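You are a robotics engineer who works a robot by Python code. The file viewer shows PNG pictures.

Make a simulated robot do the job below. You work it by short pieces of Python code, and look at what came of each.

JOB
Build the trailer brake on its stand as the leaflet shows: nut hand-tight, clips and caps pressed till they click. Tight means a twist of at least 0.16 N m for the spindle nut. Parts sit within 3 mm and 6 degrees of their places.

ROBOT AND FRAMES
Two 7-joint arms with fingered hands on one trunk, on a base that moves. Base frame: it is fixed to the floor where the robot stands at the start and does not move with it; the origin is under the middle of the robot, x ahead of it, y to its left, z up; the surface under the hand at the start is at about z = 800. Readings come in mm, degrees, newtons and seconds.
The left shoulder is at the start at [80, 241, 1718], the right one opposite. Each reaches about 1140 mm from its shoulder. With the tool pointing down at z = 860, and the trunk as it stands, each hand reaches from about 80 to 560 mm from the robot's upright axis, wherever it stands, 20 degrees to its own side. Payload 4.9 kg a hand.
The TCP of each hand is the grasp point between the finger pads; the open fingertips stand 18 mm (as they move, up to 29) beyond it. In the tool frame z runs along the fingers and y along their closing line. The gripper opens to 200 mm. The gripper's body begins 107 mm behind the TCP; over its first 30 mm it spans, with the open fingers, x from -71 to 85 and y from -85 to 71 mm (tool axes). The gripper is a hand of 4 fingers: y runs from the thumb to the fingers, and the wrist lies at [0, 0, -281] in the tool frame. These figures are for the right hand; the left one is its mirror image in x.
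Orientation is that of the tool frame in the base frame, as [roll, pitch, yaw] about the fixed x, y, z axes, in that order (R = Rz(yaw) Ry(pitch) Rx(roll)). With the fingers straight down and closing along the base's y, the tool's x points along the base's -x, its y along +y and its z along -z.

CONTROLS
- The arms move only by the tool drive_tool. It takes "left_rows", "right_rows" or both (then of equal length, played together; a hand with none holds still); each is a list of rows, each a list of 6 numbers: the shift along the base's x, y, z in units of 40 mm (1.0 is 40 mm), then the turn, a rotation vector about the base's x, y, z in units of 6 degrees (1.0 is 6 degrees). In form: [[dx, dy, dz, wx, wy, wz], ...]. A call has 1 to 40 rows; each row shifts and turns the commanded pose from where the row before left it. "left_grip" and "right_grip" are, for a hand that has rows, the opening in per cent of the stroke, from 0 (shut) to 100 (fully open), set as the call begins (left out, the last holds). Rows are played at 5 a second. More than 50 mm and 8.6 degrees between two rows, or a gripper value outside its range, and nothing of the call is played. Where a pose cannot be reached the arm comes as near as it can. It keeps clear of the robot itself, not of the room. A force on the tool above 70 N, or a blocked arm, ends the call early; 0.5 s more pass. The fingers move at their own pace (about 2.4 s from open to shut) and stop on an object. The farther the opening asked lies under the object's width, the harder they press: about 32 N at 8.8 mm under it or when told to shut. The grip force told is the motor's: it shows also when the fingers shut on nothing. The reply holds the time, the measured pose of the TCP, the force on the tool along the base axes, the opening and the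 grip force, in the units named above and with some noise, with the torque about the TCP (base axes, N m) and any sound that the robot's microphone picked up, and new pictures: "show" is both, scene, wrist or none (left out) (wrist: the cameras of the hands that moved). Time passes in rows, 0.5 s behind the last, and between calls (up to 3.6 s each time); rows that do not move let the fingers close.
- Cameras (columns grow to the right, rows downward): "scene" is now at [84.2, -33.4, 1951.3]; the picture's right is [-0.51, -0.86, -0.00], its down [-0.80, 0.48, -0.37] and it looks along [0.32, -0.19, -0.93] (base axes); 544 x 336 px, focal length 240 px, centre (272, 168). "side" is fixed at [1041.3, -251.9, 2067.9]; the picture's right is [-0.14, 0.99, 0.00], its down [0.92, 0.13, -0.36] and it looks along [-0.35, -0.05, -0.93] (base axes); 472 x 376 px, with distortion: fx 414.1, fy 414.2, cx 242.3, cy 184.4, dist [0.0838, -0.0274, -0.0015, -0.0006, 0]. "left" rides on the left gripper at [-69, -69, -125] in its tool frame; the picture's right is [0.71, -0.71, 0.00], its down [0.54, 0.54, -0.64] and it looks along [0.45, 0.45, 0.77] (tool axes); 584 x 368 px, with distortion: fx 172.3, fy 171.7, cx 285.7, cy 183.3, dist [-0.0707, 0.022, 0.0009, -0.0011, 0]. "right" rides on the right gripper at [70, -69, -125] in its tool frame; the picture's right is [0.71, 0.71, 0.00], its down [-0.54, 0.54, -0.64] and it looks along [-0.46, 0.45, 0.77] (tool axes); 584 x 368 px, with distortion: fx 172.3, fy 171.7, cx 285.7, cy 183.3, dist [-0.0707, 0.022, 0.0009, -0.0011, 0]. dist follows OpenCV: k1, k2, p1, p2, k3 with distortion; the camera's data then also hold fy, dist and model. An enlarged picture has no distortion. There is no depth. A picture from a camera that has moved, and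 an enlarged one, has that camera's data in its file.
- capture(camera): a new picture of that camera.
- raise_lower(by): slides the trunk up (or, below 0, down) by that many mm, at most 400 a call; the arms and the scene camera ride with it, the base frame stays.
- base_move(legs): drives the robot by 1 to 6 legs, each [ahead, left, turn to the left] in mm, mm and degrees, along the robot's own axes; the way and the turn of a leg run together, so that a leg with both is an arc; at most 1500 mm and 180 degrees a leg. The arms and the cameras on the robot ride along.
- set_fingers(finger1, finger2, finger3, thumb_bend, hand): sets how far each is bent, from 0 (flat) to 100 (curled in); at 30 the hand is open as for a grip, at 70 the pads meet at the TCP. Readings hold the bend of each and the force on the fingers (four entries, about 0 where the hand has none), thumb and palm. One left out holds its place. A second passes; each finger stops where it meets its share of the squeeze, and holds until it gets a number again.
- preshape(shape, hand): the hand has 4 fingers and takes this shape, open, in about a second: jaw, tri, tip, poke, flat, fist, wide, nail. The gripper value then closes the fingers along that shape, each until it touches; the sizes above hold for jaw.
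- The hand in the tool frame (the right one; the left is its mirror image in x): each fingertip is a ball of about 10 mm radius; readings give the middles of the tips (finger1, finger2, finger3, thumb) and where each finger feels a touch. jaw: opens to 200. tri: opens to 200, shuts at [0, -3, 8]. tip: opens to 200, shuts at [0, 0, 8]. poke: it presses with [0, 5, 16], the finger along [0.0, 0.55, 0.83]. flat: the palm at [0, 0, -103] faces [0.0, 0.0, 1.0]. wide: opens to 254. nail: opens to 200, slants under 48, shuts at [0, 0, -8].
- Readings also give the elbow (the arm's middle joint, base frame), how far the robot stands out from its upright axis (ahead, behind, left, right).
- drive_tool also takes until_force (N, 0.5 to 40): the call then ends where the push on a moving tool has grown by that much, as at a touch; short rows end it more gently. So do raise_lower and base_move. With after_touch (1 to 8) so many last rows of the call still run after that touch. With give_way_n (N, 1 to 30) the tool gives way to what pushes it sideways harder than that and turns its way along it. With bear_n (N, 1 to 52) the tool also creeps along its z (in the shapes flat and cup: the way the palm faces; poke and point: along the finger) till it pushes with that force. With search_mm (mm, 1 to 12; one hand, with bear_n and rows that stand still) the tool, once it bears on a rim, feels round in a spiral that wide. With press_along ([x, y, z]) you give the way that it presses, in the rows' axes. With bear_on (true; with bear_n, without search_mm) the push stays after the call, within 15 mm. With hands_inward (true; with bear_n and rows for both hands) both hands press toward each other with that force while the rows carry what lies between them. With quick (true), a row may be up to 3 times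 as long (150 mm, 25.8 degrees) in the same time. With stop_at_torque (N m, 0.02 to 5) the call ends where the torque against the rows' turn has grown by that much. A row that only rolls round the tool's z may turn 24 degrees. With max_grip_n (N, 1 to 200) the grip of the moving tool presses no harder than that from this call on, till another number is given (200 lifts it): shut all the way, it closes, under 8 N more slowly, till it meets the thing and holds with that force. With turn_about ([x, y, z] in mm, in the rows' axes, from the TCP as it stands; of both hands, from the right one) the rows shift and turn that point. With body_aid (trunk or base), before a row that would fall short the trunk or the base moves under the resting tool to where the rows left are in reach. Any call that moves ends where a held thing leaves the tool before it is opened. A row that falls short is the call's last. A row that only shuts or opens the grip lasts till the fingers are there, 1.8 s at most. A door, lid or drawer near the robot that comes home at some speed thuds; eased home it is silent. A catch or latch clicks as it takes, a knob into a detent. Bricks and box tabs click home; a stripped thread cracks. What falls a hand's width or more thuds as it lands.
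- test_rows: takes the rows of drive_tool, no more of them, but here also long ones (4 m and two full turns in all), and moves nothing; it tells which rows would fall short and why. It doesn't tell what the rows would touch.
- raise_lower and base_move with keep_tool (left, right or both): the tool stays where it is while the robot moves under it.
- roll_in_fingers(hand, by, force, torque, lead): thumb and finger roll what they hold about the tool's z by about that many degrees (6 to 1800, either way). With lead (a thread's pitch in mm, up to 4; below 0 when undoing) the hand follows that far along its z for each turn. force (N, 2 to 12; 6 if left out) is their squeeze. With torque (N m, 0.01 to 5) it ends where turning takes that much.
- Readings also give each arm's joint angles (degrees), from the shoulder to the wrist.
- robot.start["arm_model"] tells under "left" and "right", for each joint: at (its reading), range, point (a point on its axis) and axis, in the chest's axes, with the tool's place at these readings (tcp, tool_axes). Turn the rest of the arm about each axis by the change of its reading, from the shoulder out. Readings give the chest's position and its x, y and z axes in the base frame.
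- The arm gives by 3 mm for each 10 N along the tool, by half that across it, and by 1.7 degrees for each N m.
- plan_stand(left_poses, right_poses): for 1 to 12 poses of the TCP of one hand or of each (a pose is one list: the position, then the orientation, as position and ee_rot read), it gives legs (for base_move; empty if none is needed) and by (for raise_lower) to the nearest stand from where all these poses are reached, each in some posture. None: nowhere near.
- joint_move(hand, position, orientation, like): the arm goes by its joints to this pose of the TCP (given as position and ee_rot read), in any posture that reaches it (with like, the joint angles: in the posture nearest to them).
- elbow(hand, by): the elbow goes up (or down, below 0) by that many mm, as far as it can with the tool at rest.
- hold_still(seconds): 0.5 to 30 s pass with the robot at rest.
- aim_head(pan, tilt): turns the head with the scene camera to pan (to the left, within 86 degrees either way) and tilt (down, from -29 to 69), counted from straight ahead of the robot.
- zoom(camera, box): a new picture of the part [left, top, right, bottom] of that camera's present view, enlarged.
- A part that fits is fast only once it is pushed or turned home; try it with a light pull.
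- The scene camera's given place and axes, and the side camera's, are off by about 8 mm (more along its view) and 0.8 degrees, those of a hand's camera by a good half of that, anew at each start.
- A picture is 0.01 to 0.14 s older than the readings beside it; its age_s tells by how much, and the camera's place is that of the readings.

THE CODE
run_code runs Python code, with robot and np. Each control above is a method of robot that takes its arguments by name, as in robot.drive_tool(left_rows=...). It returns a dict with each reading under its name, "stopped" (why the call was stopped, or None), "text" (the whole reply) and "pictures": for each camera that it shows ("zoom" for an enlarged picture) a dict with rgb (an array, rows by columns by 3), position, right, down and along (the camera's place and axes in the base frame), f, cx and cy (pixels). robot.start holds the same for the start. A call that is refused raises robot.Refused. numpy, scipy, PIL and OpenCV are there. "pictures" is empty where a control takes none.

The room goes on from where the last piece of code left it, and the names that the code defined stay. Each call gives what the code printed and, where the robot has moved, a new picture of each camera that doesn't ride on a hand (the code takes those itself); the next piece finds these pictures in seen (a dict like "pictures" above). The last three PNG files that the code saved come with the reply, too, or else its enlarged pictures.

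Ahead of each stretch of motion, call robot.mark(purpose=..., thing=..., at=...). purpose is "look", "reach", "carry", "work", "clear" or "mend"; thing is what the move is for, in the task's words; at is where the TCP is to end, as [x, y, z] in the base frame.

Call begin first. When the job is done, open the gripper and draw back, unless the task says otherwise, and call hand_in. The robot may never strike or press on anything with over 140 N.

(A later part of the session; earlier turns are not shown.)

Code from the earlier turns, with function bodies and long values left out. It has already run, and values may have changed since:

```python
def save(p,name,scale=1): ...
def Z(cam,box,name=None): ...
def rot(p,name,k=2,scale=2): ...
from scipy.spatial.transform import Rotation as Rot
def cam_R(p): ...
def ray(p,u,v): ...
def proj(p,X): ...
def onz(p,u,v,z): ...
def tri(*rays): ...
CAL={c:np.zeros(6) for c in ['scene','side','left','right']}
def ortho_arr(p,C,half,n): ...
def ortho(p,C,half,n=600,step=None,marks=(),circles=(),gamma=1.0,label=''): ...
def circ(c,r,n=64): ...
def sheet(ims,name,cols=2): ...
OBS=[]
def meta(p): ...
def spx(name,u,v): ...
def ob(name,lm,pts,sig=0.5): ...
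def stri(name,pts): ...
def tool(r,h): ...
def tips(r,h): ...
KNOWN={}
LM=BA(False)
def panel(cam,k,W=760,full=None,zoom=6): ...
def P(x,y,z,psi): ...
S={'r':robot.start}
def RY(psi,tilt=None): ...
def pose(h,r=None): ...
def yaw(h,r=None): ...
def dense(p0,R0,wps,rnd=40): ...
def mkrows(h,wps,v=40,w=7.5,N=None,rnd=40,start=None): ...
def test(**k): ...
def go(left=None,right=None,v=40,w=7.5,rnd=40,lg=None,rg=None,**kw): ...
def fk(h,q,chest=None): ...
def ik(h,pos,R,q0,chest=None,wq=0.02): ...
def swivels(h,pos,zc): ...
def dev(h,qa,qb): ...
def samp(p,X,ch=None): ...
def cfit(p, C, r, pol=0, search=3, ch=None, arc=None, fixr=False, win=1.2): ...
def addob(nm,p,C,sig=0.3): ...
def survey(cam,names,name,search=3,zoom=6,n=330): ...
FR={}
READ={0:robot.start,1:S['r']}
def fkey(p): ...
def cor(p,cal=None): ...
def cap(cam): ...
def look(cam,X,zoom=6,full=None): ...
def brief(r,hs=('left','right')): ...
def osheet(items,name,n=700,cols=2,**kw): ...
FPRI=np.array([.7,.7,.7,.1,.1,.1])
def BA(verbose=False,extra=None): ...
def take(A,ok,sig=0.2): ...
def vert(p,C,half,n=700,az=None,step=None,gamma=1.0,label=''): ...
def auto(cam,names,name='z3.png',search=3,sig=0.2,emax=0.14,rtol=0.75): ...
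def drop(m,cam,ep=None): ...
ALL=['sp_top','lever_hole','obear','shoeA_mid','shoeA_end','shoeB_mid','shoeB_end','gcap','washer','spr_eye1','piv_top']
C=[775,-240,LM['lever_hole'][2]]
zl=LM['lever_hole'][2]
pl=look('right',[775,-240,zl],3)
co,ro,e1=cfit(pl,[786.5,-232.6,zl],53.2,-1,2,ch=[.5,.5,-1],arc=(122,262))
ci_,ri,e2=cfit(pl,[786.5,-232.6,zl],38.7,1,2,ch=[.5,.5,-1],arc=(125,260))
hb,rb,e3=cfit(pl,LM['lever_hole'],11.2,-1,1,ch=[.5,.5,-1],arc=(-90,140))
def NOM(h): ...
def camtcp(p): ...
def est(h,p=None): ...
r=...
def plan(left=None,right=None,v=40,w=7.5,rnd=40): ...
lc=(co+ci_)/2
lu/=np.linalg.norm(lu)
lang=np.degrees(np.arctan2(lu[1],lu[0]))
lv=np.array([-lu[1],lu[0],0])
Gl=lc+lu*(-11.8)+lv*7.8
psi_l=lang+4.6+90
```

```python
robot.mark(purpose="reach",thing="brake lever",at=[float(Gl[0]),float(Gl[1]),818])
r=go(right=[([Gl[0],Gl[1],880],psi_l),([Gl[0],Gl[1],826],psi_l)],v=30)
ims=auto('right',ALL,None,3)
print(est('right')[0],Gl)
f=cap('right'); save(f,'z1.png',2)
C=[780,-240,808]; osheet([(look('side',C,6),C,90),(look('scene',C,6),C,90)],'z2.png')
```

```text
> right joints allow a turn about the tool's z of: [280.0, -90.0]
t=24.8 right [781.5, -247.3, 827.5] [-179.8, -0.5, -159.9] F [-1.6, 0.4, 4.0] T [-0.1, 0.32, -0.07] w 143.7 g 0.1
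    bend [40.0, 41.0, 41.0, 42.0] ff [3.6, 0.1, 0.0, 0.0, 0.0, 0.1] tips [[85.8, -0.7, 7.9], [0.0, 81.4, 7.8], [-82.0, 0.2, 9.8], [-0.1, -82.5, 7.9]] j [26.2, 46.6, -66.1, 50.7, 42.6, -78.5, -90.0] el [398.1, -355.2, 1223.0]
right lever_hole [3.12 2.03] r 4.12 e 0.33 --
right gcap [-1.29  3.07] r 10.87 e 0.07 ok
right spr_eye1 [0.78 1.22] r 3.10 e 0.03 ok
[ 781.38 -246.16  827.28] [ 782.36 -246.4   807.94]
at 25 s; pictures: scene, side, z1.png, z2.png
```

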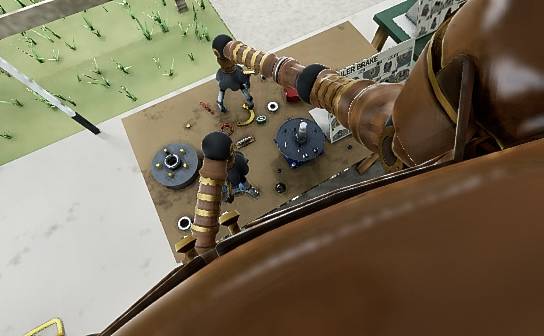

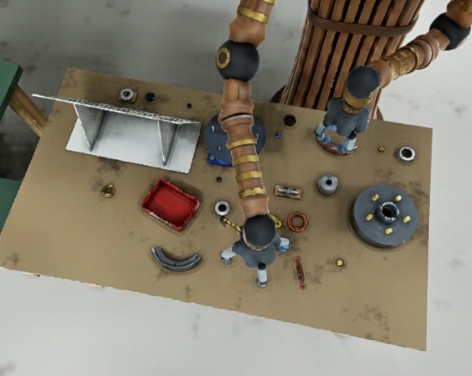

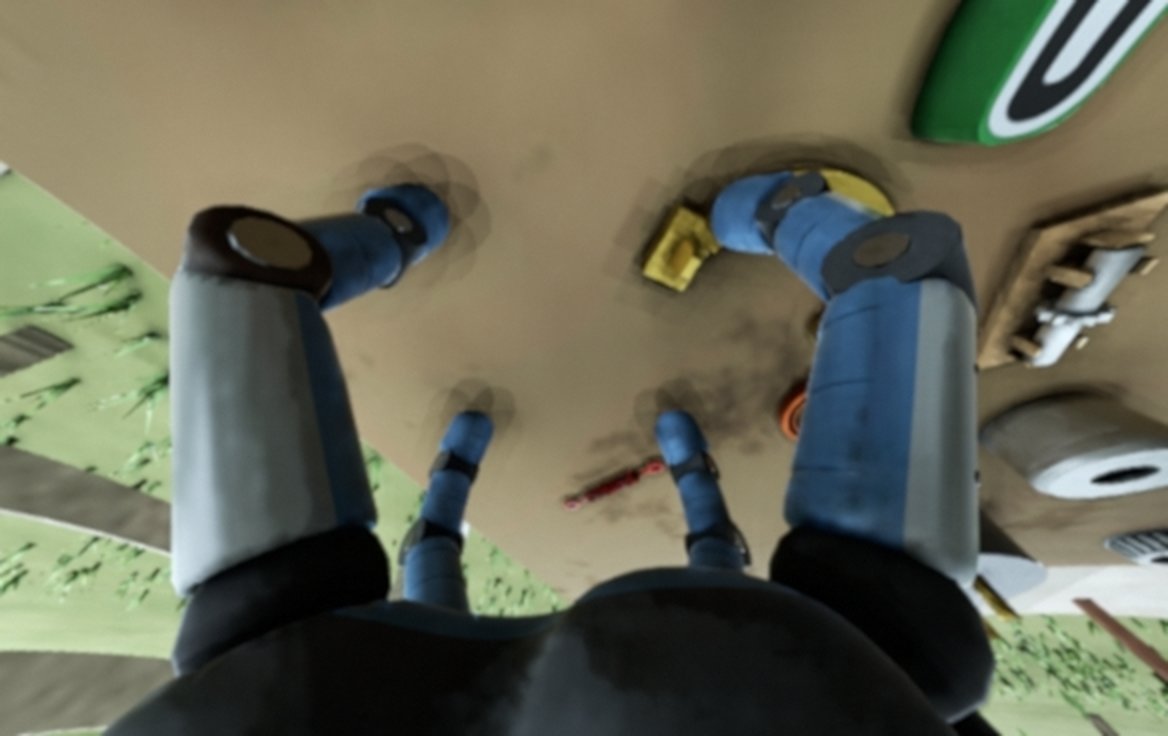

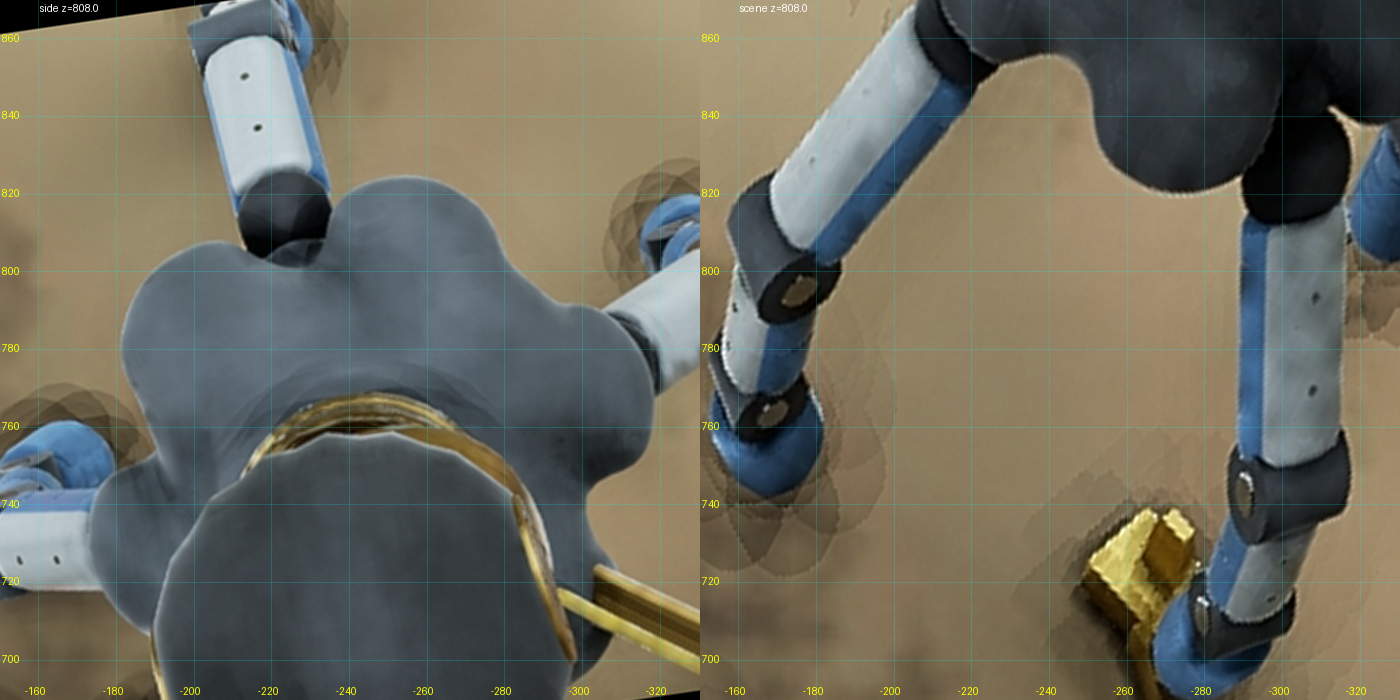

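```python
drop('gcap','right')
C=[690,-240,808]; osheet([(look('side',C,5),C,110),(look('scene',C,5),C,110),(look('right',C,1.5),C,110),(look('left',C,4),C,110)],'z2.png')
print(S['r']['text'])
```

```text
time: 24.8
left_position: [393.3, -42.0, 910.0]
left_ee_rot: [179.9, -0.3, 22.2]
left_ft_force: [0.2, -0.8, -0.1]
left_ft_torque: [0.0, -0.02, 0.0]
left_grip_width: 50.0
left_gripper_force: 0.0
left_shape: jaw
left_bend: [60.0, 60.0, 60.0, 60.0]
left_finger forces: [0.0, 0.1, 0.0, 0.0, 0.0, 0.1]
left_fingertips: [[-33.7, -0.3, 8.2], [-0.5, 34.0, 7.7], [35.2, -0.1, 8.2], [-0.1, -35.1, 8.7]]
left_joint angles: [-30.1, -2.4, -11.9, 114.8, -0.7, -112.3, -26.1]
left_elbow: [95.3, 221.8, 1068.9]
right_position: [781.5, -247.3, 827.5]
right_ee_rot: [-179.8, -0.5, -159.9]
right_ft_force: [-1.6, 0.4, 4.0]
right_ft_torque: [-0.1, 0.32, -0.07]
right_grip_width: 143.7
right_gripper_force: 0.1
right_shape: jaw
right_bend: [40.0, 41.0, 41.0, 42.0]
right_finger forces: [3.6, 0.1, 0.0, 0.0, 0.0, 0.1]
right_fingertips: [[85.8, -0.7, 7.9], [0.0, 81.4, 7.8], [-82.0, 0.2, 9.8], [-0.1, -82.5, 7.9]]
right_touch: [[88.2, 0.4, 18.9], -, -, -]
right_joint angles: [26.2, 46.6, -66.1, 50.7, 42.6, -78.5, -90.0]
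right_elbow: [398.1, -355.2, 1223.0]
right joints allow a turn about the tool's z of: [280.0, -90.0]
trunk travel left (down, up): [-536.0, 304.0]
robot x, y, heading: [-6.7, -1.0, 0.3]
stands out: [888.0, 300.0, 347.0, 446.0]
chest position: [1.7, -0.7, 1519.8]
chest axes: [[1.0, 0.0, -0.0015], [0.0, 1.0, 0.0003], [0.0015, -0.0003, 1.0]]
head pan, tilt: [-30.8, 68.3]
at 25 s; pictures: z2.png
```

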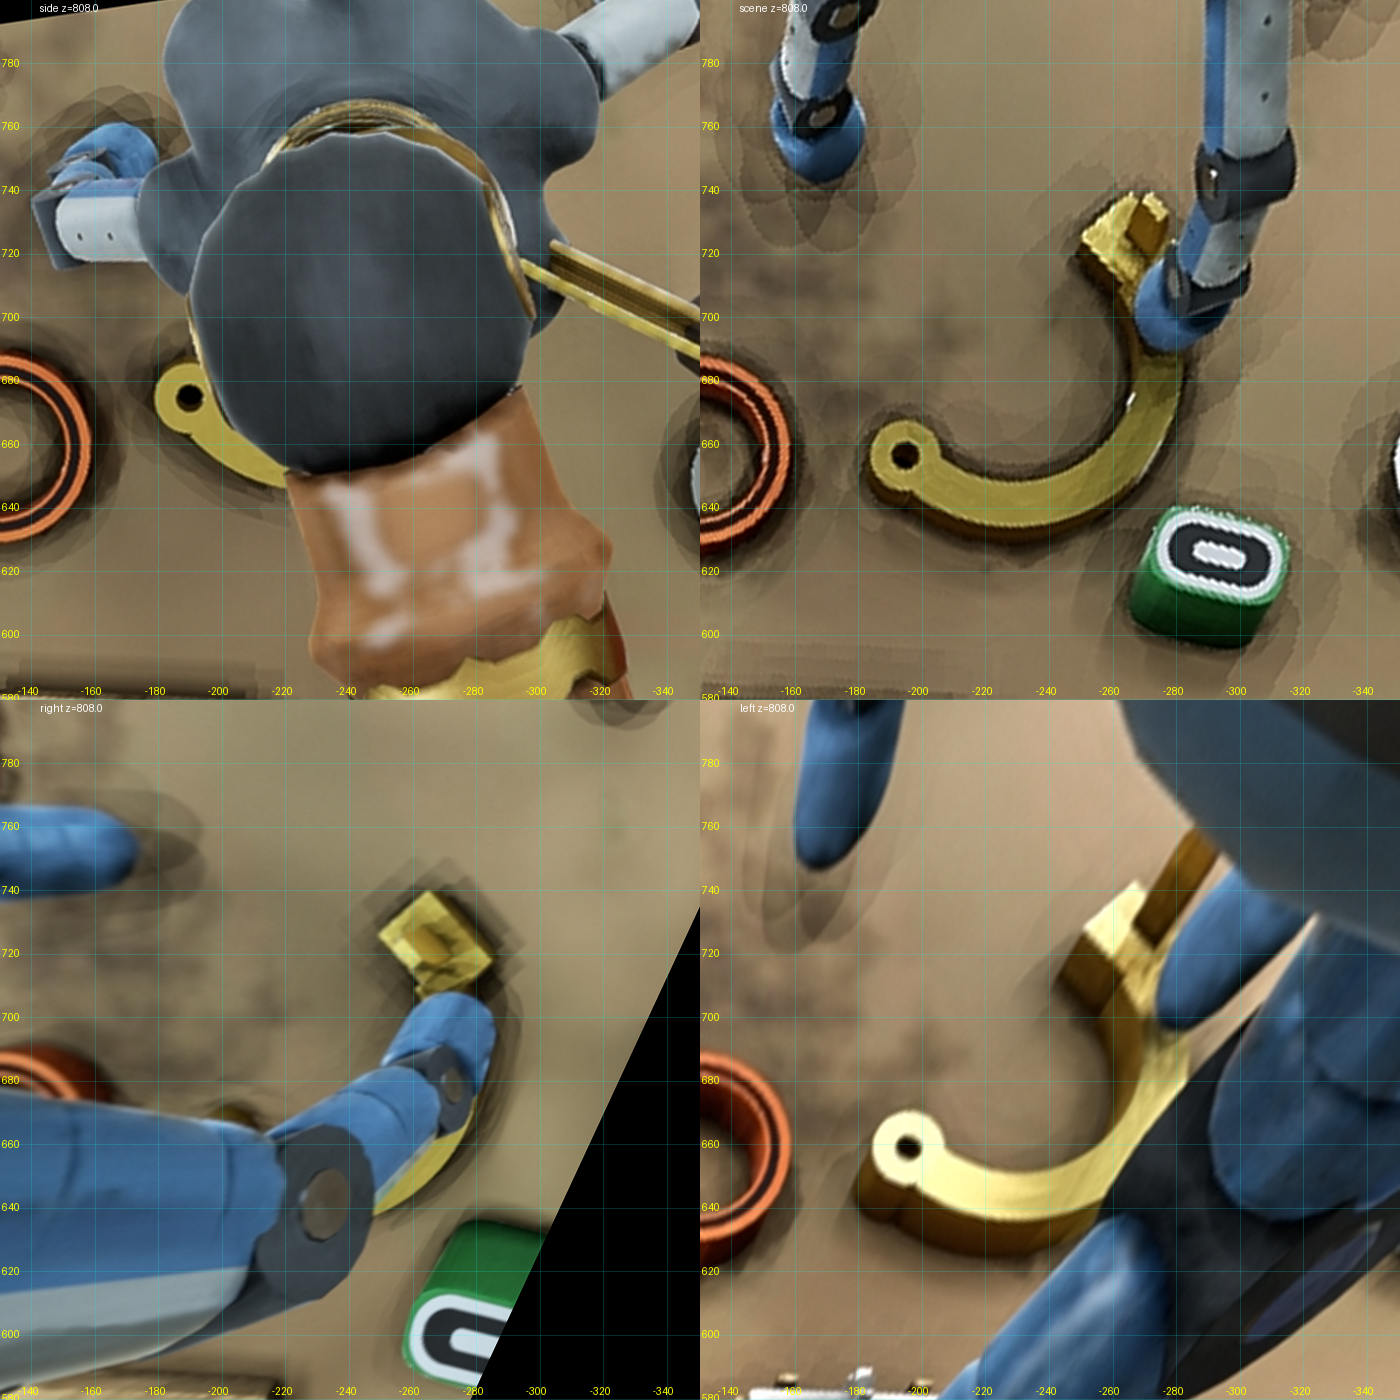

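```python
print([ (c,cap(c)['age_s']) for c in CAL])
r=brief(robot.hold_still(seconds=1.0),['right'])
C=[690,-240,808]; osheet([(look('side',C,5),C,110),(look('scene',C,5),C,110),(look('right',C,1.5),C,110),(look('left',C,4),C,110)],'z2.png')
```

```text
[('scene', 0.043), ('side', 0.112), ('left', 0.036), ('right', 0.044)]
t=25.9 right [781.2, -247.5, 827.5] [-179.8, -0.7, -159.8] F [-2.6, 0.2, 6.1] T [-0.16, 0.52, 0.0] w 145.3 g 0.1
    bend [41.0, 41.0, 41.0, 41.0] ff [5.5, 0.1, 0.0, 0.0, 0.0, 0.0] tips [[83.3, -0.8, 8.1], [0.0, 81.4, 7.8], [-82.0, 0.2, 9.8], [-0.1, -82.5, 7.9]] j [26.1, 46.6, -66.1, 50.6, 42.6, -78.6, -89.9] el [398.8, -353.3, 1226.9]
at 26 s; pictures: scene, side, z2.png
```

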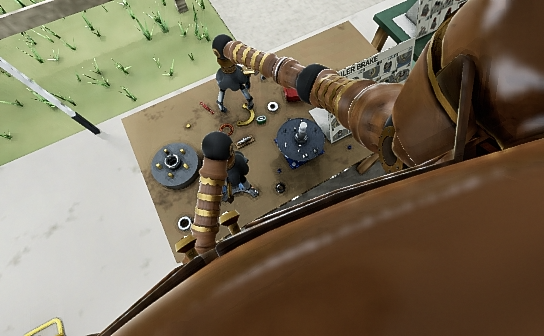

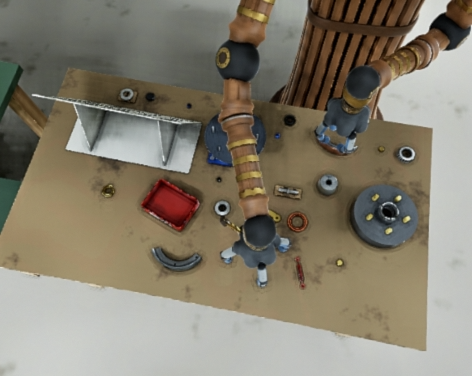

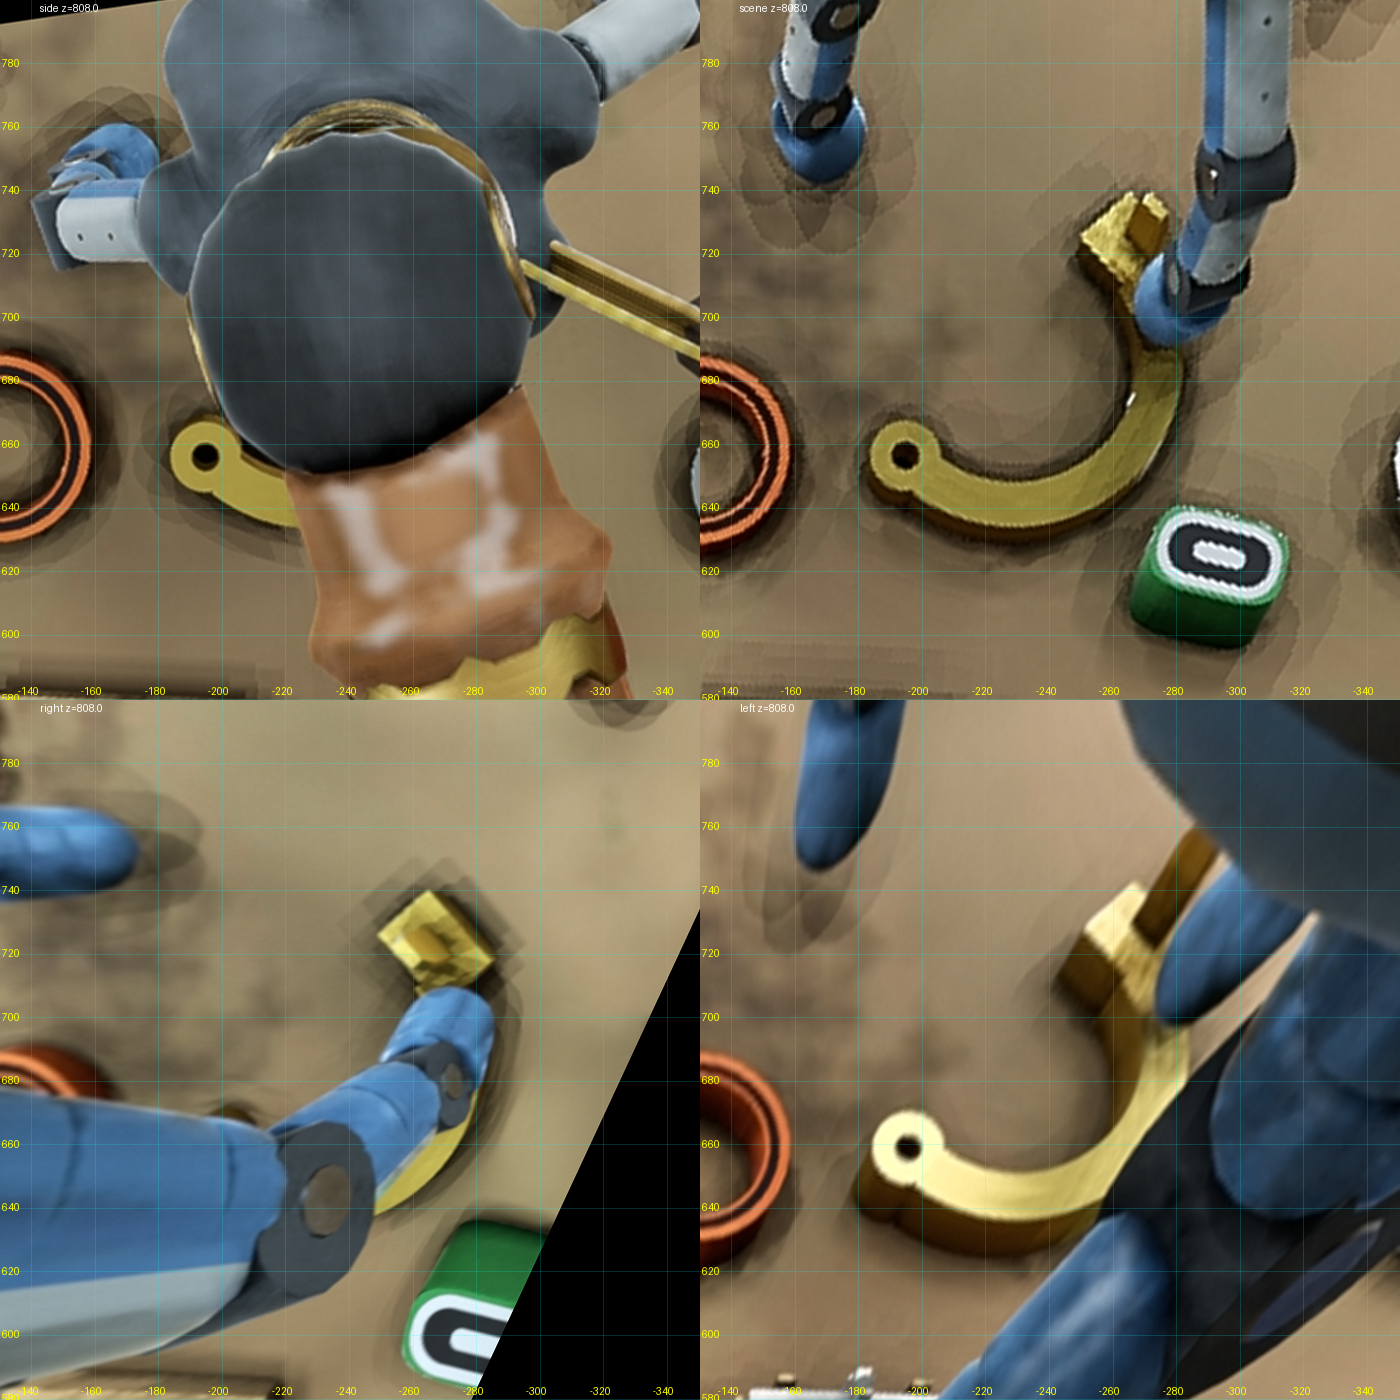

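```python
OBS[:]=[o for o in OBS if not(o[0]=='lever_hole' and o[1].get('ep',0)>=5)]
ALL.remove('lever_hole')
ps=look('scene',[680,-235,808],6)
h2,_,e=cfit(ps,[656.7,-195,808],4.2,1,3); c2,r2,e2=cfit(ps,[687.6,-229,808],38.4,1,3,ch=[.5,.5,-1],arc=(155,260),fixr=True); print(h2,e,c2,e2,np.linalg.norm(h2-c2))
lc=c2; lu=(h2-c2)/np.linalg.norm(h2-c2); lang=np.degrees(np.arctan2(lu[1],lu[0])); lv=np.array([-lu[1],lu[0],0])
Gl=lc+lu*(-11.8)+lv*7.8; psi_l=lang+4.6+90; print(lang,Gl,psi_l)
robot.mark(purpose="mend",thing="brake lever",at=[float(Gl[0]),float(Gl[1]),856])
p0=est('right')[0]
r=go(right=[([p0[0],p0[1],860],199.9),([Gl[0],Gl[1],858],psi_l)],v=25,w=6,rnd=15)
def bend(rad): return 30+(110-rad)/2.5
r=brief(robot.set_fingers(hand='right',finger1=bend(53.5+6),finger2=bend(73.5+6),finger3=bend(57),thumb_bend=bend(60+6)),['right'])
ims=auto('right',ALL,None,3)
C=[685,-240,808]; osheet([(look('right',C,1.8),C,90),(look('scene',C,6),C,90)],'z2.png',marks=[h2,c2])
```

```text
[ 656.6  -194.55  808.  ] 0.057680748123272174 [ 686.71 -229.05  808.  ] 0.07003434057019975 45.7951934464508
131.10280129520035 [ 688.59 -243.07  808.  ] 225.70280129520035
  > right joints allow a turn about the tool's z of: [300.0, -80.0]
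t=28.5 right [690.2, -245.6, 855.3] [179.6, 0.7, -134.4] F [0.0, -0.7, 0.0] T [0.0, 0.0, 0.02] w 144.4 g 0.0
    bend [41.0, 41.0, 41.0, 41.0] ff [0.0, 0.1, 0.0, 0.0, 0.0, 0.1] tips [[81.0, -0.8, 7.9], [0.0, 81.4, 7.8], [-82.0, 0.2, 9.8], [-0.1, -82.5, 7.9]] j [46.0, 40.7, -80.2, 78.8, 40.5, -87.2, -106.3] el [316.2, -425.3, 1185.9]
t=29.4 right [690.1, -245.5, 855.2] [179.6, 0.7, -134.4] F [-0.2, 0.9, 0.6] T [0.04, 0.0, 0.01] w 75.4 g 0.0
    bend [50.0, 42.0, 51.0, 47.0] ff [0.0, 0.0, 0.0, 0.0, 0.0, 0.1] tips [[59.8, 0.6, 7.8], [-0.3, 80.0, 8.2], [-57.2, 0.2, 9.7], [0.4, -67.3, 7.9]] j [46.0, 40.7, -80.3, 78.8, 40.5, -87.1, -106.3] el [316.2, -425.3, 1185.9]
right shoeA_mid [ 3.28 -0.44] r 2.62 e 0.39 --
right shoeA_end [4.55 3.1 ] r 2.26 e 0.25 --
right gcap [0.03 0.49] r 10.70 e 0.06 ok
right spr_eye1 [-1.82  1.09] r 2.93 e 0.26 --
at 29 s; pictures: scene, side, z2.png
```

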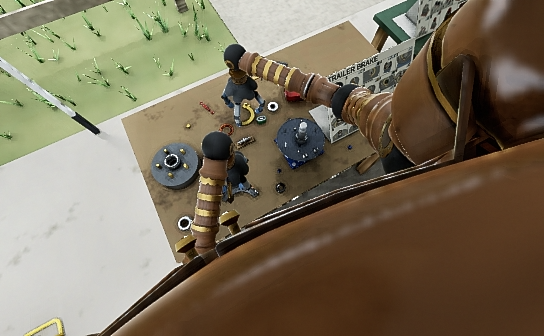

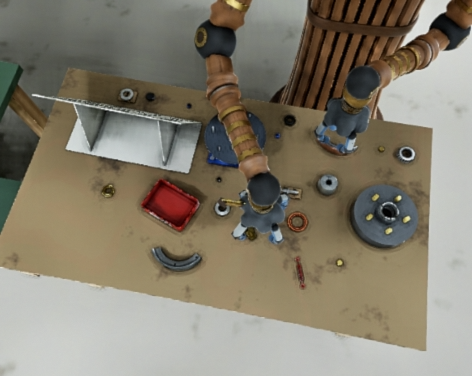

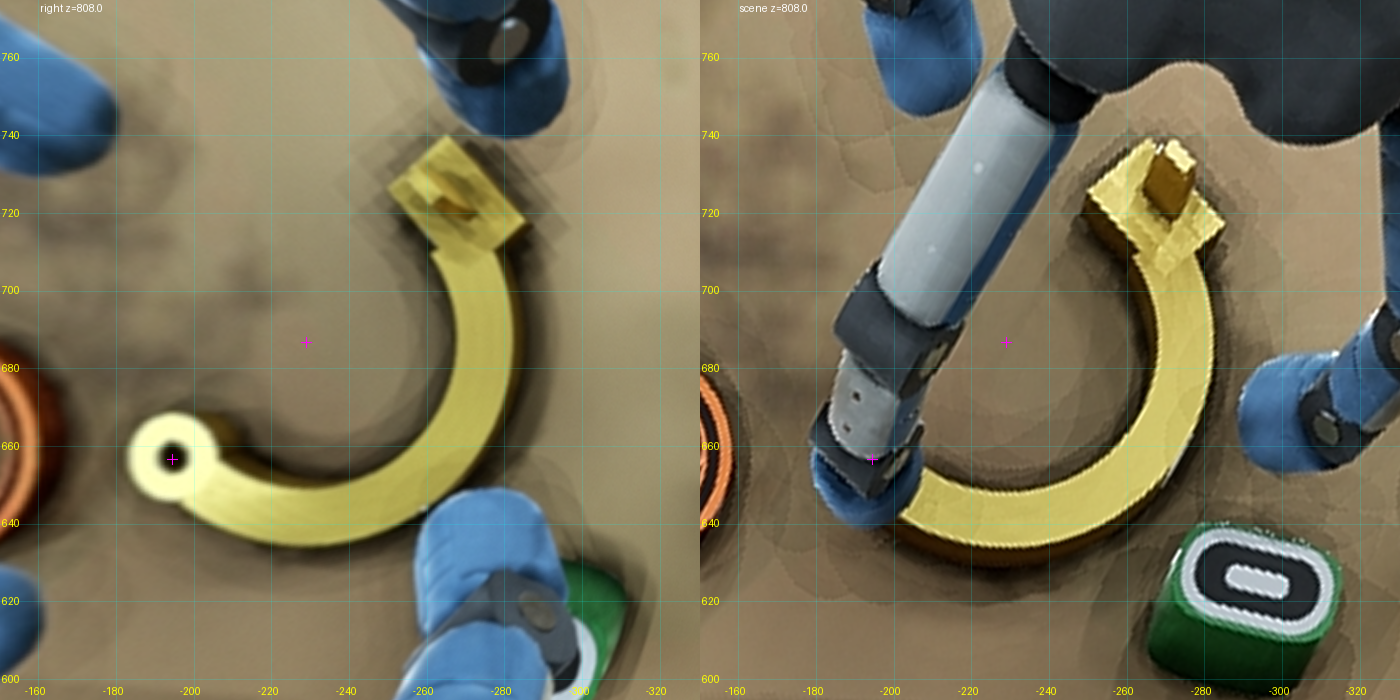

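```python
robot.mark(purpose="reach",thing="brake lever",at=[float(Gl[0]),float(Gl[1]),819])
print(est('right')[0])
r=go(right=[([Gl[0],Gl[1],840],psi_l),([Gl[0],Gl[1],814],psi_l)],v=4,w=3,rnd=5,until_force=2.0)
print([l for l in r['text'].split('\n') if 'touch' in l])
print(est('right')[0],camtcp(cap('right'))[0])
C=[685,-240,808]; osheet([(look('right',C,1.5),C,90),(look('scene',C,6),C,90)],'z2.png',marks=[h2,c2])
```

```text
[ 690.18 -244.51  855.52]
STOPPED: stopped in row 12 (right hand): the force on the tool changed by as much as was asked; the commanded pose now lies on the row's line, as far along as the tool got
  > right joints allow a turn about the tool's z of: [300.0, -80.0]
  > stopped in row 12 (right hand): the force on the tool changed by as much as was asked; the commanded pose now lies on the row's line, as far along as the tool got
t=32.4 right [688.7, -241.6, 820.1] [-179.8, -0.2, -133.9] F [0.1, -0.7, -0.2] T [0.0, -0.02, 0.01] w 74.8 g 0.1
    bend [50.0, 42.0, 51.0, 47.0] ff [0.0, 0.1, 0.1, 0.0, 0.0, 0.0] tips [[59.8, 0.6, 7.8], [-0.3, 80.0, 8.2], [-57.6, 0.3, 7.8], [0.4, -67.3, 7.9]] j [43.9, 39.8, -80.7, 74.0, 39.1, -83.6, -107.3] el [319.2, -414.5, 1175.9]
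[]
[ 688.8  -241.54  820.23] [ 688.89 -241.47  820.35]
at 32 s; pictures: scene, side, z2.png
```

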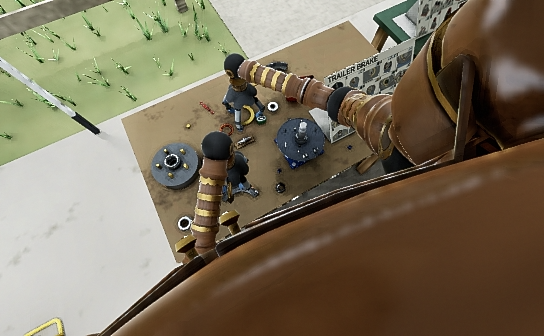

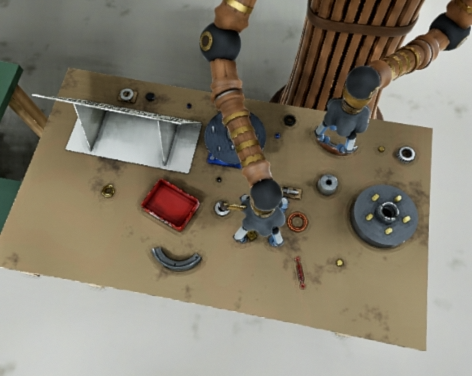

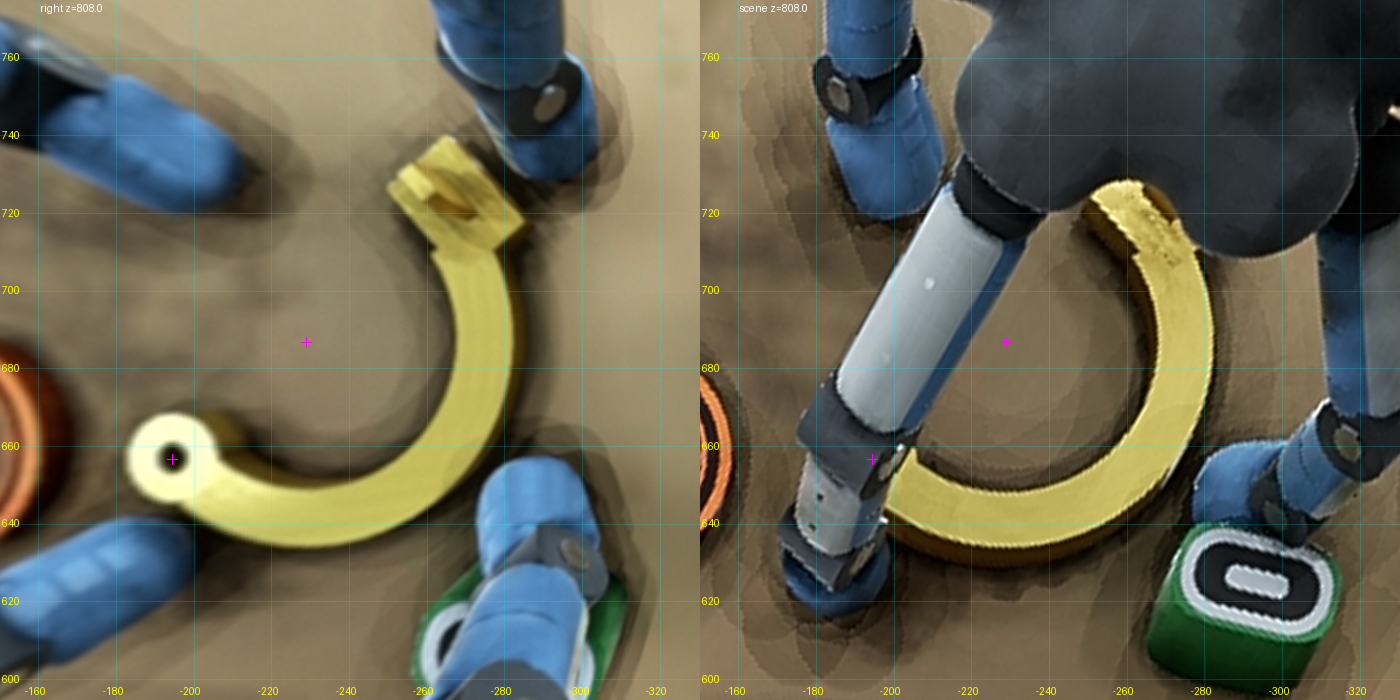

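```python
def touch(r):
    for l in r['text'].split('\n'):
        if '_touch' in l: print(l)
r=brief(robot.set_fingers(hand='right',finger1=bend(53.8),finger2=bend(68.5),thumb_bend=bend(57)),['right']); touch(r)
C=[685,-240,808]; osheet([(look('right',C,1.5),C,90),(look('left',C,4),C,90)],'z2.png',marks=[h2,c2])
```

```text
t=33.4 right [688.8, -241.7, 820.3] [-179.7, -0.2, -133.9] F [0.6, 0.1, 0.3] T [0.0, -0.02, 0.05] w 64.4 g 3.8
    bend [52.0, 46.0, 51.0, 51.0] ff [0.0, 3.4, 0.0, 0.0, 3.6, 0.0] tips [[54.2, -0.1, 7.8], [0.1, 70.1, 7.3], [-57.2, 0.1, 8.3], [-0.1, -56.8, 7.7]] j [43.9, 39.8, -80.7, 74.1, 39.0, -83.6, -107.2] el [317.3, -415.9, 1178.3]
right_touch: [-, [-1.4, 63.6, 11.2], -, [-1.0, -50.2, 11.7]]
at 33 s; pictures: scene, side, z2.png
```

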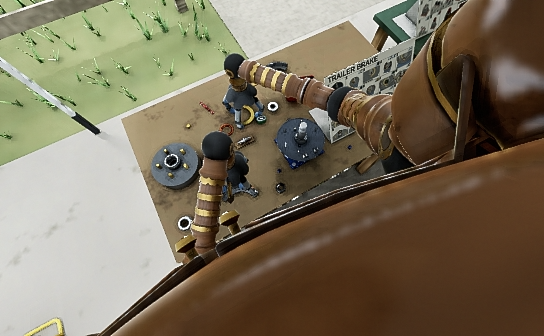

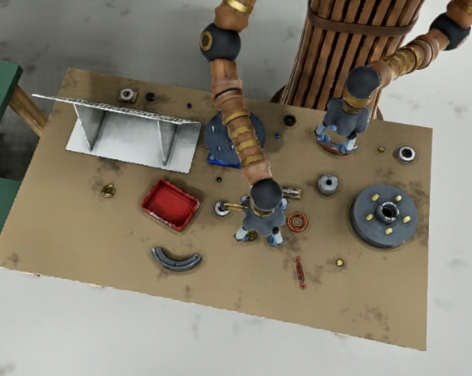

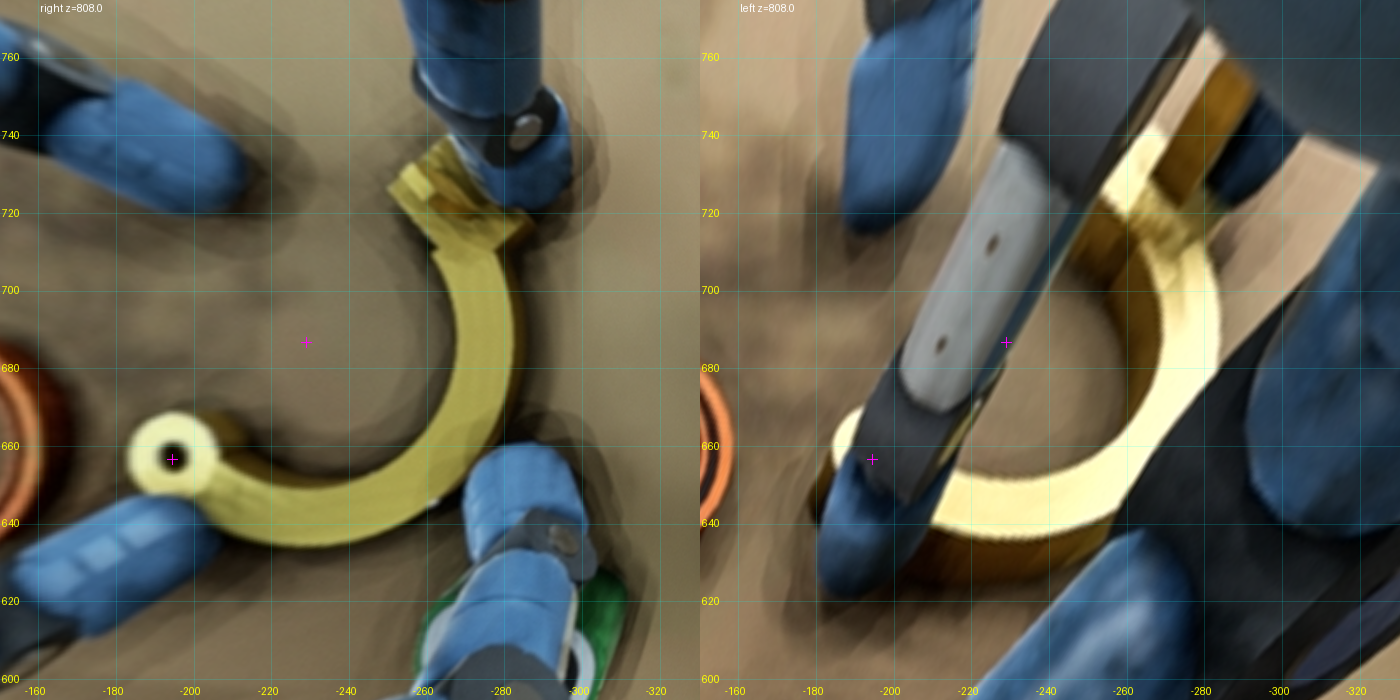

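```python
r=brief(robot.set_fingers(hand='right',finger1=bend(50.3),finger2=bend(66),thumb_bend=bend(54.5)),['right']); touch(r)
C=[685,-240,808]; pg=look('right',C,1.5); osheet([(pg,C,90),(look('left',C,4),C,90)],'z2.png',marks=[h2,c2])
```

```text
t=34.4 right [687.7, -242.7, 822.8] [-179.7, -0.2, -133.9] F [1.2, -1.7, 3.9] T [-0.01, 0.01, 0.05] w 60.7 g 8.8
    bend [53.0, 46.0, 51.0, 52.0] ff [0.1, 9.0, 0.0, 0.0, 9.8, 0.0] tips [[52.0, 0.7, 8.4], [0.1, 70.2, 9.4], [-57.2, 0.1, 8.3], [-0.3, -55.0, 8.7]] j [44.0, 39.8, -80.7, 74.3, 39.0, -83.8, -107.2] el [317.3, -415.9, 1178.3]
right_touch: [-, [-2.6, 64.8, 12.2], -, [0.5, -48.3, 13.0]]
at 34 s; pictures: scene, side, z2.png
```

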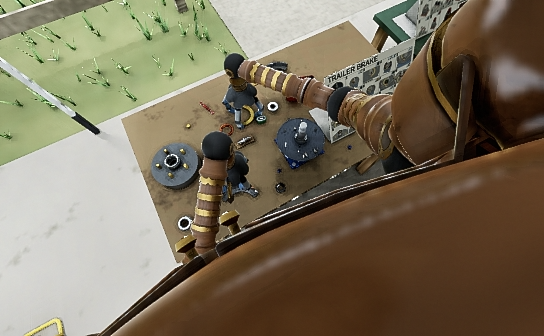

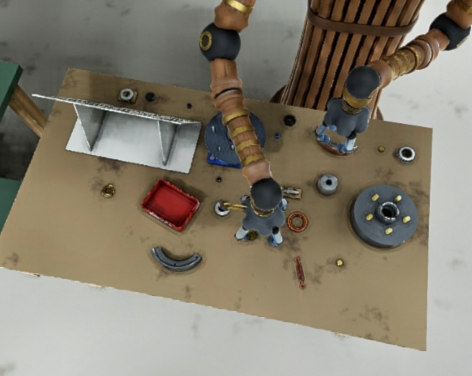

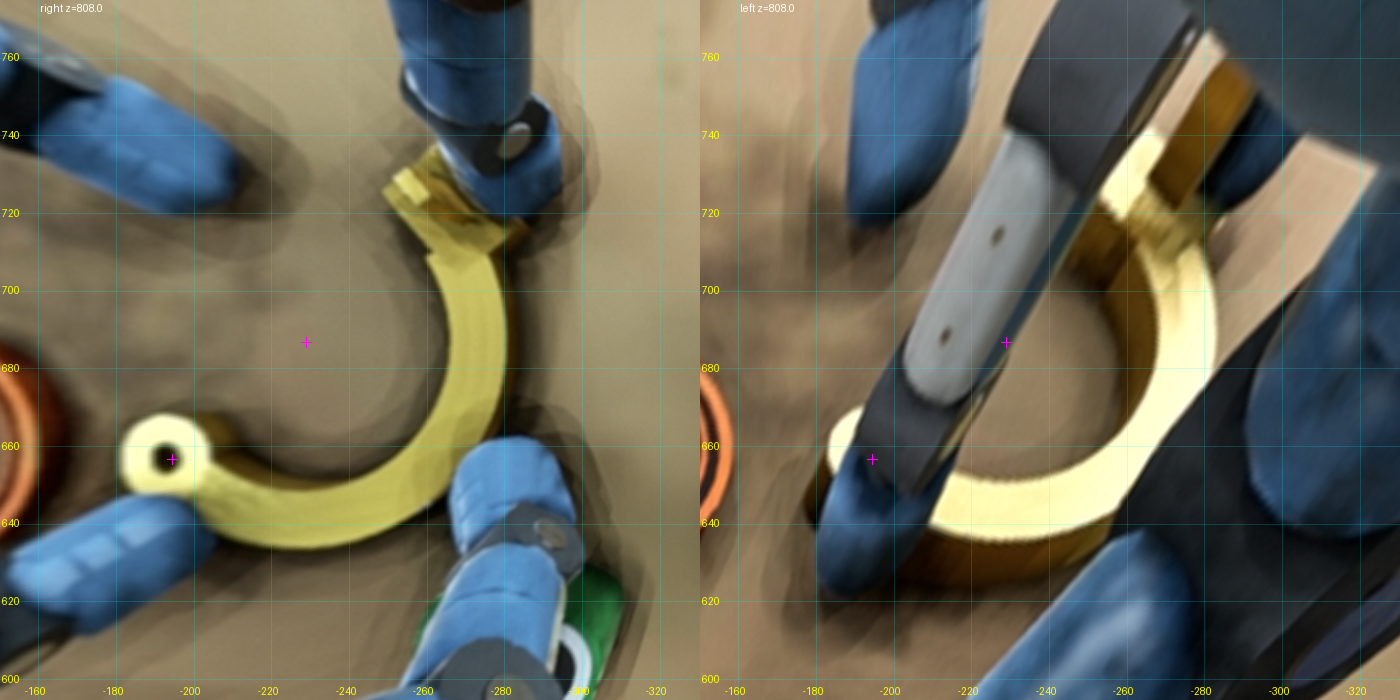

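```python
r=brief(robot.set_fingers(hand='right',finger1=bend(48.6)),['right']); touch(r)
def rel(h,d,n=1,rv=(0,0,0),**kw):
    row=[float(x) for x in np.r_[np.array(d,float)/40/n,np.array(rv,float)/6/n]]
    r=brief(robot.drive_tool(**{h+'_rows':[row]*n},**kw),[h]); touch(r); return r
def inhand(p,X):
    # point X (base) seen in picture p -> coordinates in the camera's own frame
    q=cor(p); return cam_R(q)@(np.array(X)-q['position'])
def outhand(p,c):
    q=cor(p); return q['position']+cam_R(q).T@c
p=look('right',[657,-193.5,808],4); hA,_,e=cfit(p,[657,-193.5,808],4.25,1,3); cH=inhand(p,hA)
pA=look('right',[680,-240,808],2); cA,_,e2=cfit(pA,[687,-228,808],38.4,1,3,ch=[.5,.5,-1],arc=(155,260),fixr=True); cC=inhand(pA,cA); print(hA,e,cA,e2)
robot.mark(purpose="carry",thing="brake lever",at=[float(Gl[0]),float(Gl[1]),850])
r=rel('right',[0,0,28],4)
f=cap('right'); X=outhand(f,cH); p=look('right',X,4); hB,rr,e=cfit(p,X,4.25,1,3); print('slip',hB-X,rr,e)
pB=look('right',outhand(f,inhand(pA,[680,-240,808])),2)
osheet([(pB,outhand(f,inhand(pA,[680,-240,808])),70)],'z1.png',cols=1,marks=[X],circles=[(outhand(f,cC),38.4),(outhand(f,cC),53.5)])
C=[680,-240,830]; vert(look('left',C,6),C,70,800).save('z2.png')
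```

```text
t=35.6 right [687.4, -242.4, 823.0] [-179.7, -0.2, -133.9] F [-0.5, -1.4, 4.9] T [0.13, 0.19, 0.07] w 60.4 g 3.5
    bend [54.0, 46.0, 51.0, 51.0] ff [0.0, 4.5, 0.1, 0.0, 3.1, 0.0] tips [[50.2, 0.2, 8.4], [0.1, 70.2, 9.4], [-57.2, 0.1, 8.3], [-0.1, -56.2, 7.6]] j [44.0, 39.8, -80.7, 74.3, 39.0, -83.8, -107.2] el [317.3, -415.9, 1178.3]
right_touch: [-, [-1.5, 63.8, 12.8], -, [-0.8, -49.8, 13.4]]
[ 656.74 -192.14  808.  ] 0.03237632974242511 [ 687.12 -227.3   808.  ] 0.03432580242727719
STOPPED: stopped in row 4 (right hand): the held thing left the tool; the commanded pose is now the measured one
  > right joints allow a turn about the tool's z of: [300.0, -80.0]
  > stopped in row 4 (right hand): the held thing left the tool; the commanded pose is now the measured one
t=36.9 right [689.2, -242.3, 838.3] [-179.7, -0.2, -133.9] F [0.7, 0.6, 0.5] T [0.02, 0.01, 0.0] w 60.2 g 0.0
    bend [54.0, 47.0, 51.0, 52.0] ff [0.0, 0.1, 0.0, 0.1, 0.0, 0.0] tips [[50.2, 0.2, 8.4], [1.2, 67.8, 7.6], [-57.2, 0.1, 8.3], [-0.1, -56.2, 7.6]] j [44.7, 40.1, -80.5, 76.7, 39.2, -85.9, -106.6] el [317.7, -417.4, 1180.9]
slip [-1.66 -2.66  0.  ] 3.7548385524101446 0.23489296128938095
at 37 s; pictures: scene, side, z1.png, z2.png
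```

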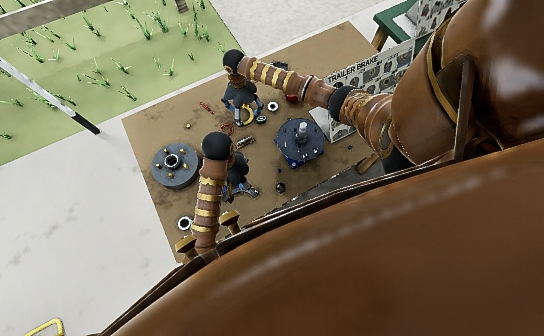

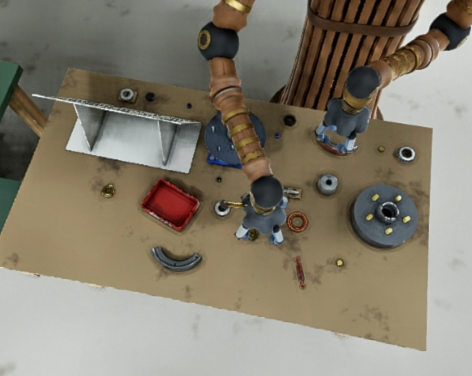

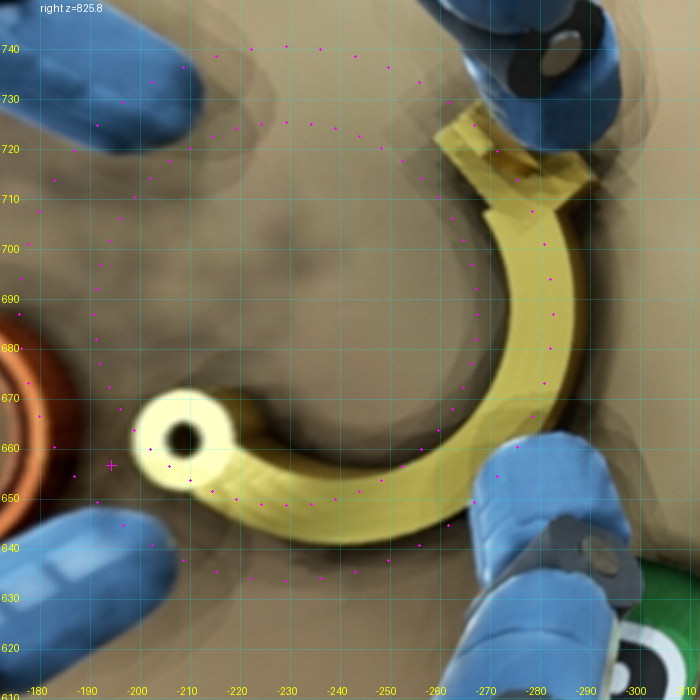

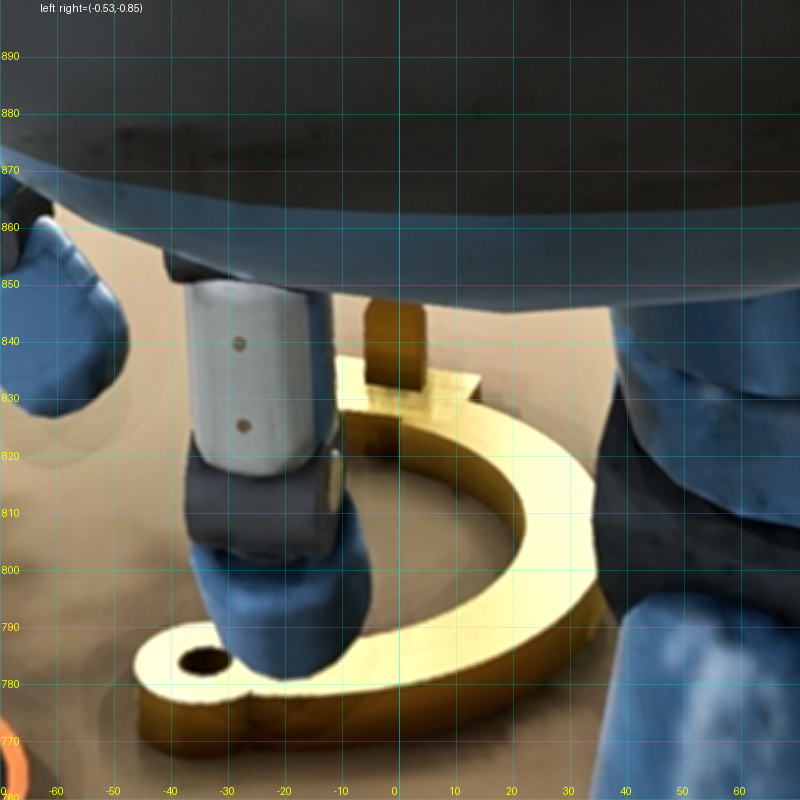

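```python
def lever_pose(guess_h,guess_c,z,search=3):
    f=cap('right'); p=look('right',[*guess_h[:2],z],4,f); h,_,e=cfit(p,[*guess_h[:2],z],4.25,1,search)
    p2=look('right',[*((np.array(guess_c[:2])*0.7+np.array(guess_h[:2])*0.3)),z],1.7,f)
    a=np.degrees(np.arctan2(guess_h[1]-guess_c[1],guess_h[0]-guess_c[0]))
    c,_,e2=cfit(p2,[*guess_c[:2],z],38.4,1,search,ch=[.5,.5,-1],arc=(a+22,a+150),fixr=True)
    u=(h-c)/np.linalg.norm(h-c); print('hole',h,e,'centre',c,e2,'d',np.linalg.norm(h-c),'ang',np.degrees(np.arctan2(u[1],u[0])))
    return h,c,u,f
h3,c3,lu,f=lever_pose([657,-194],[687,-228.5],808.5)
lv=np.array([-lu[1],lu[0],0]); lang=np.degrees(np.arctan2(lu[1],lu[0]))
Gl=c3+lu*(-11.8)+lv*7.8; psi_l=lang+94.6; t,R=camtcp(f); print(Gl,psi_l,t,R.as_euler('xyz',degrees=True))
robot.mark(purpose="mend",thing="brake lever",at=[float(Gl[0]),float(Gl[1]),820])
r=brief(robot.set_fingers(hand='right',finger1=bend(57),finger2=bend(76),finger3=bend(57),thumb_bend=bend(63)),['right'])
def to(h,pos,psi,start,v=4,w=3,**kw):
    rows=mkrows(h,[(pos,psi)] if np.ndim(pos)==1 else [(q,psi) for q in pos],v,w,rnd=4,start=start)
    r=brief(robot.drive_tool(**{h+'_rows':rows},**kw),[h]); touch(r); return r
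r=to('right',[[Gl[0],Gl[1],828],[Gl[0],Gl[1],815]],psi_l,(t,R),v=3,until_force=4)
```

```text
hole [ 657.92 -191.45  808.5 ] 0.04083273056301028 centre [ 687.98 -227.05  808.5 ] 0.05186627419075945 d 46.592696744913425 ang 130.1822474820117
[ 689.63 -241.1   808.5 ] 224.78224748201168 [ 688.27 -242.13  839.26] [-179.65   -0.18 -133.77]
t=37.8 right [689.1, -242.5, 838.6] [-179.7, -0.2, -133.9] F [-0.5, -0.6, -0.4] T [0.02, 0.03, -0.01] w 71.4 g 0.0
    bend [51.0, 43.0, 51.0, 48.0] ff [0.0, 0.0, 0.0, 0.0, 0.0, 0.0] tips [[56.9, 0.7, 7.8], [-0.2, 76.4, 8.5], [-57.2, 0.1, 8.3], [0.2, -65.5, 8.3]] j [44.7, 40.1, -80.5, 76.7, 39.2, -86.0, -106.6] el [318.7, -421.3, 1179.9]
STOPPED: stopped in row 10 (right hand): the force on the tool changed by as much as was asked; the commanded pose now lies on the row's line, as far along as the tool got
  > right joints allow a turn about the tool's z of: [300.0, -80.0]
  > stopped in row 10 (right hand): the force on the tool changed by as much as was asked; the commanded pose now lies on the row's line, as far along as the tool got
t=40.4 right [689.4, -241.2, 820.1] [179.9, -0.1, -135.0] F [0.6, -0.1, 0.4] T [0.01, 0.02, 0.03] w 71.6 g 0.5
    bend [51.0, 43.0, 51.0, 48.0] ff [0.6, 0.1, 0.0, 0.0, 0.1, 0.0] tips [[56.9, 0.7, 7.8], [-0.2, 76.4, 8.5], [-57.2, 0.1, 8.3], [0.2, -65.5, 8.3]] j [43.5, 39.5, -79.8, 73.6, 38.9, -83.7, -106.5] el [318.3, -408.4, 1179.5]
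right_touch: [[79.6, 8.3, -6.4], -, -, -]
at 40 s; pictures: scene, side, 376_zoom.png, 377_zoom.png
```

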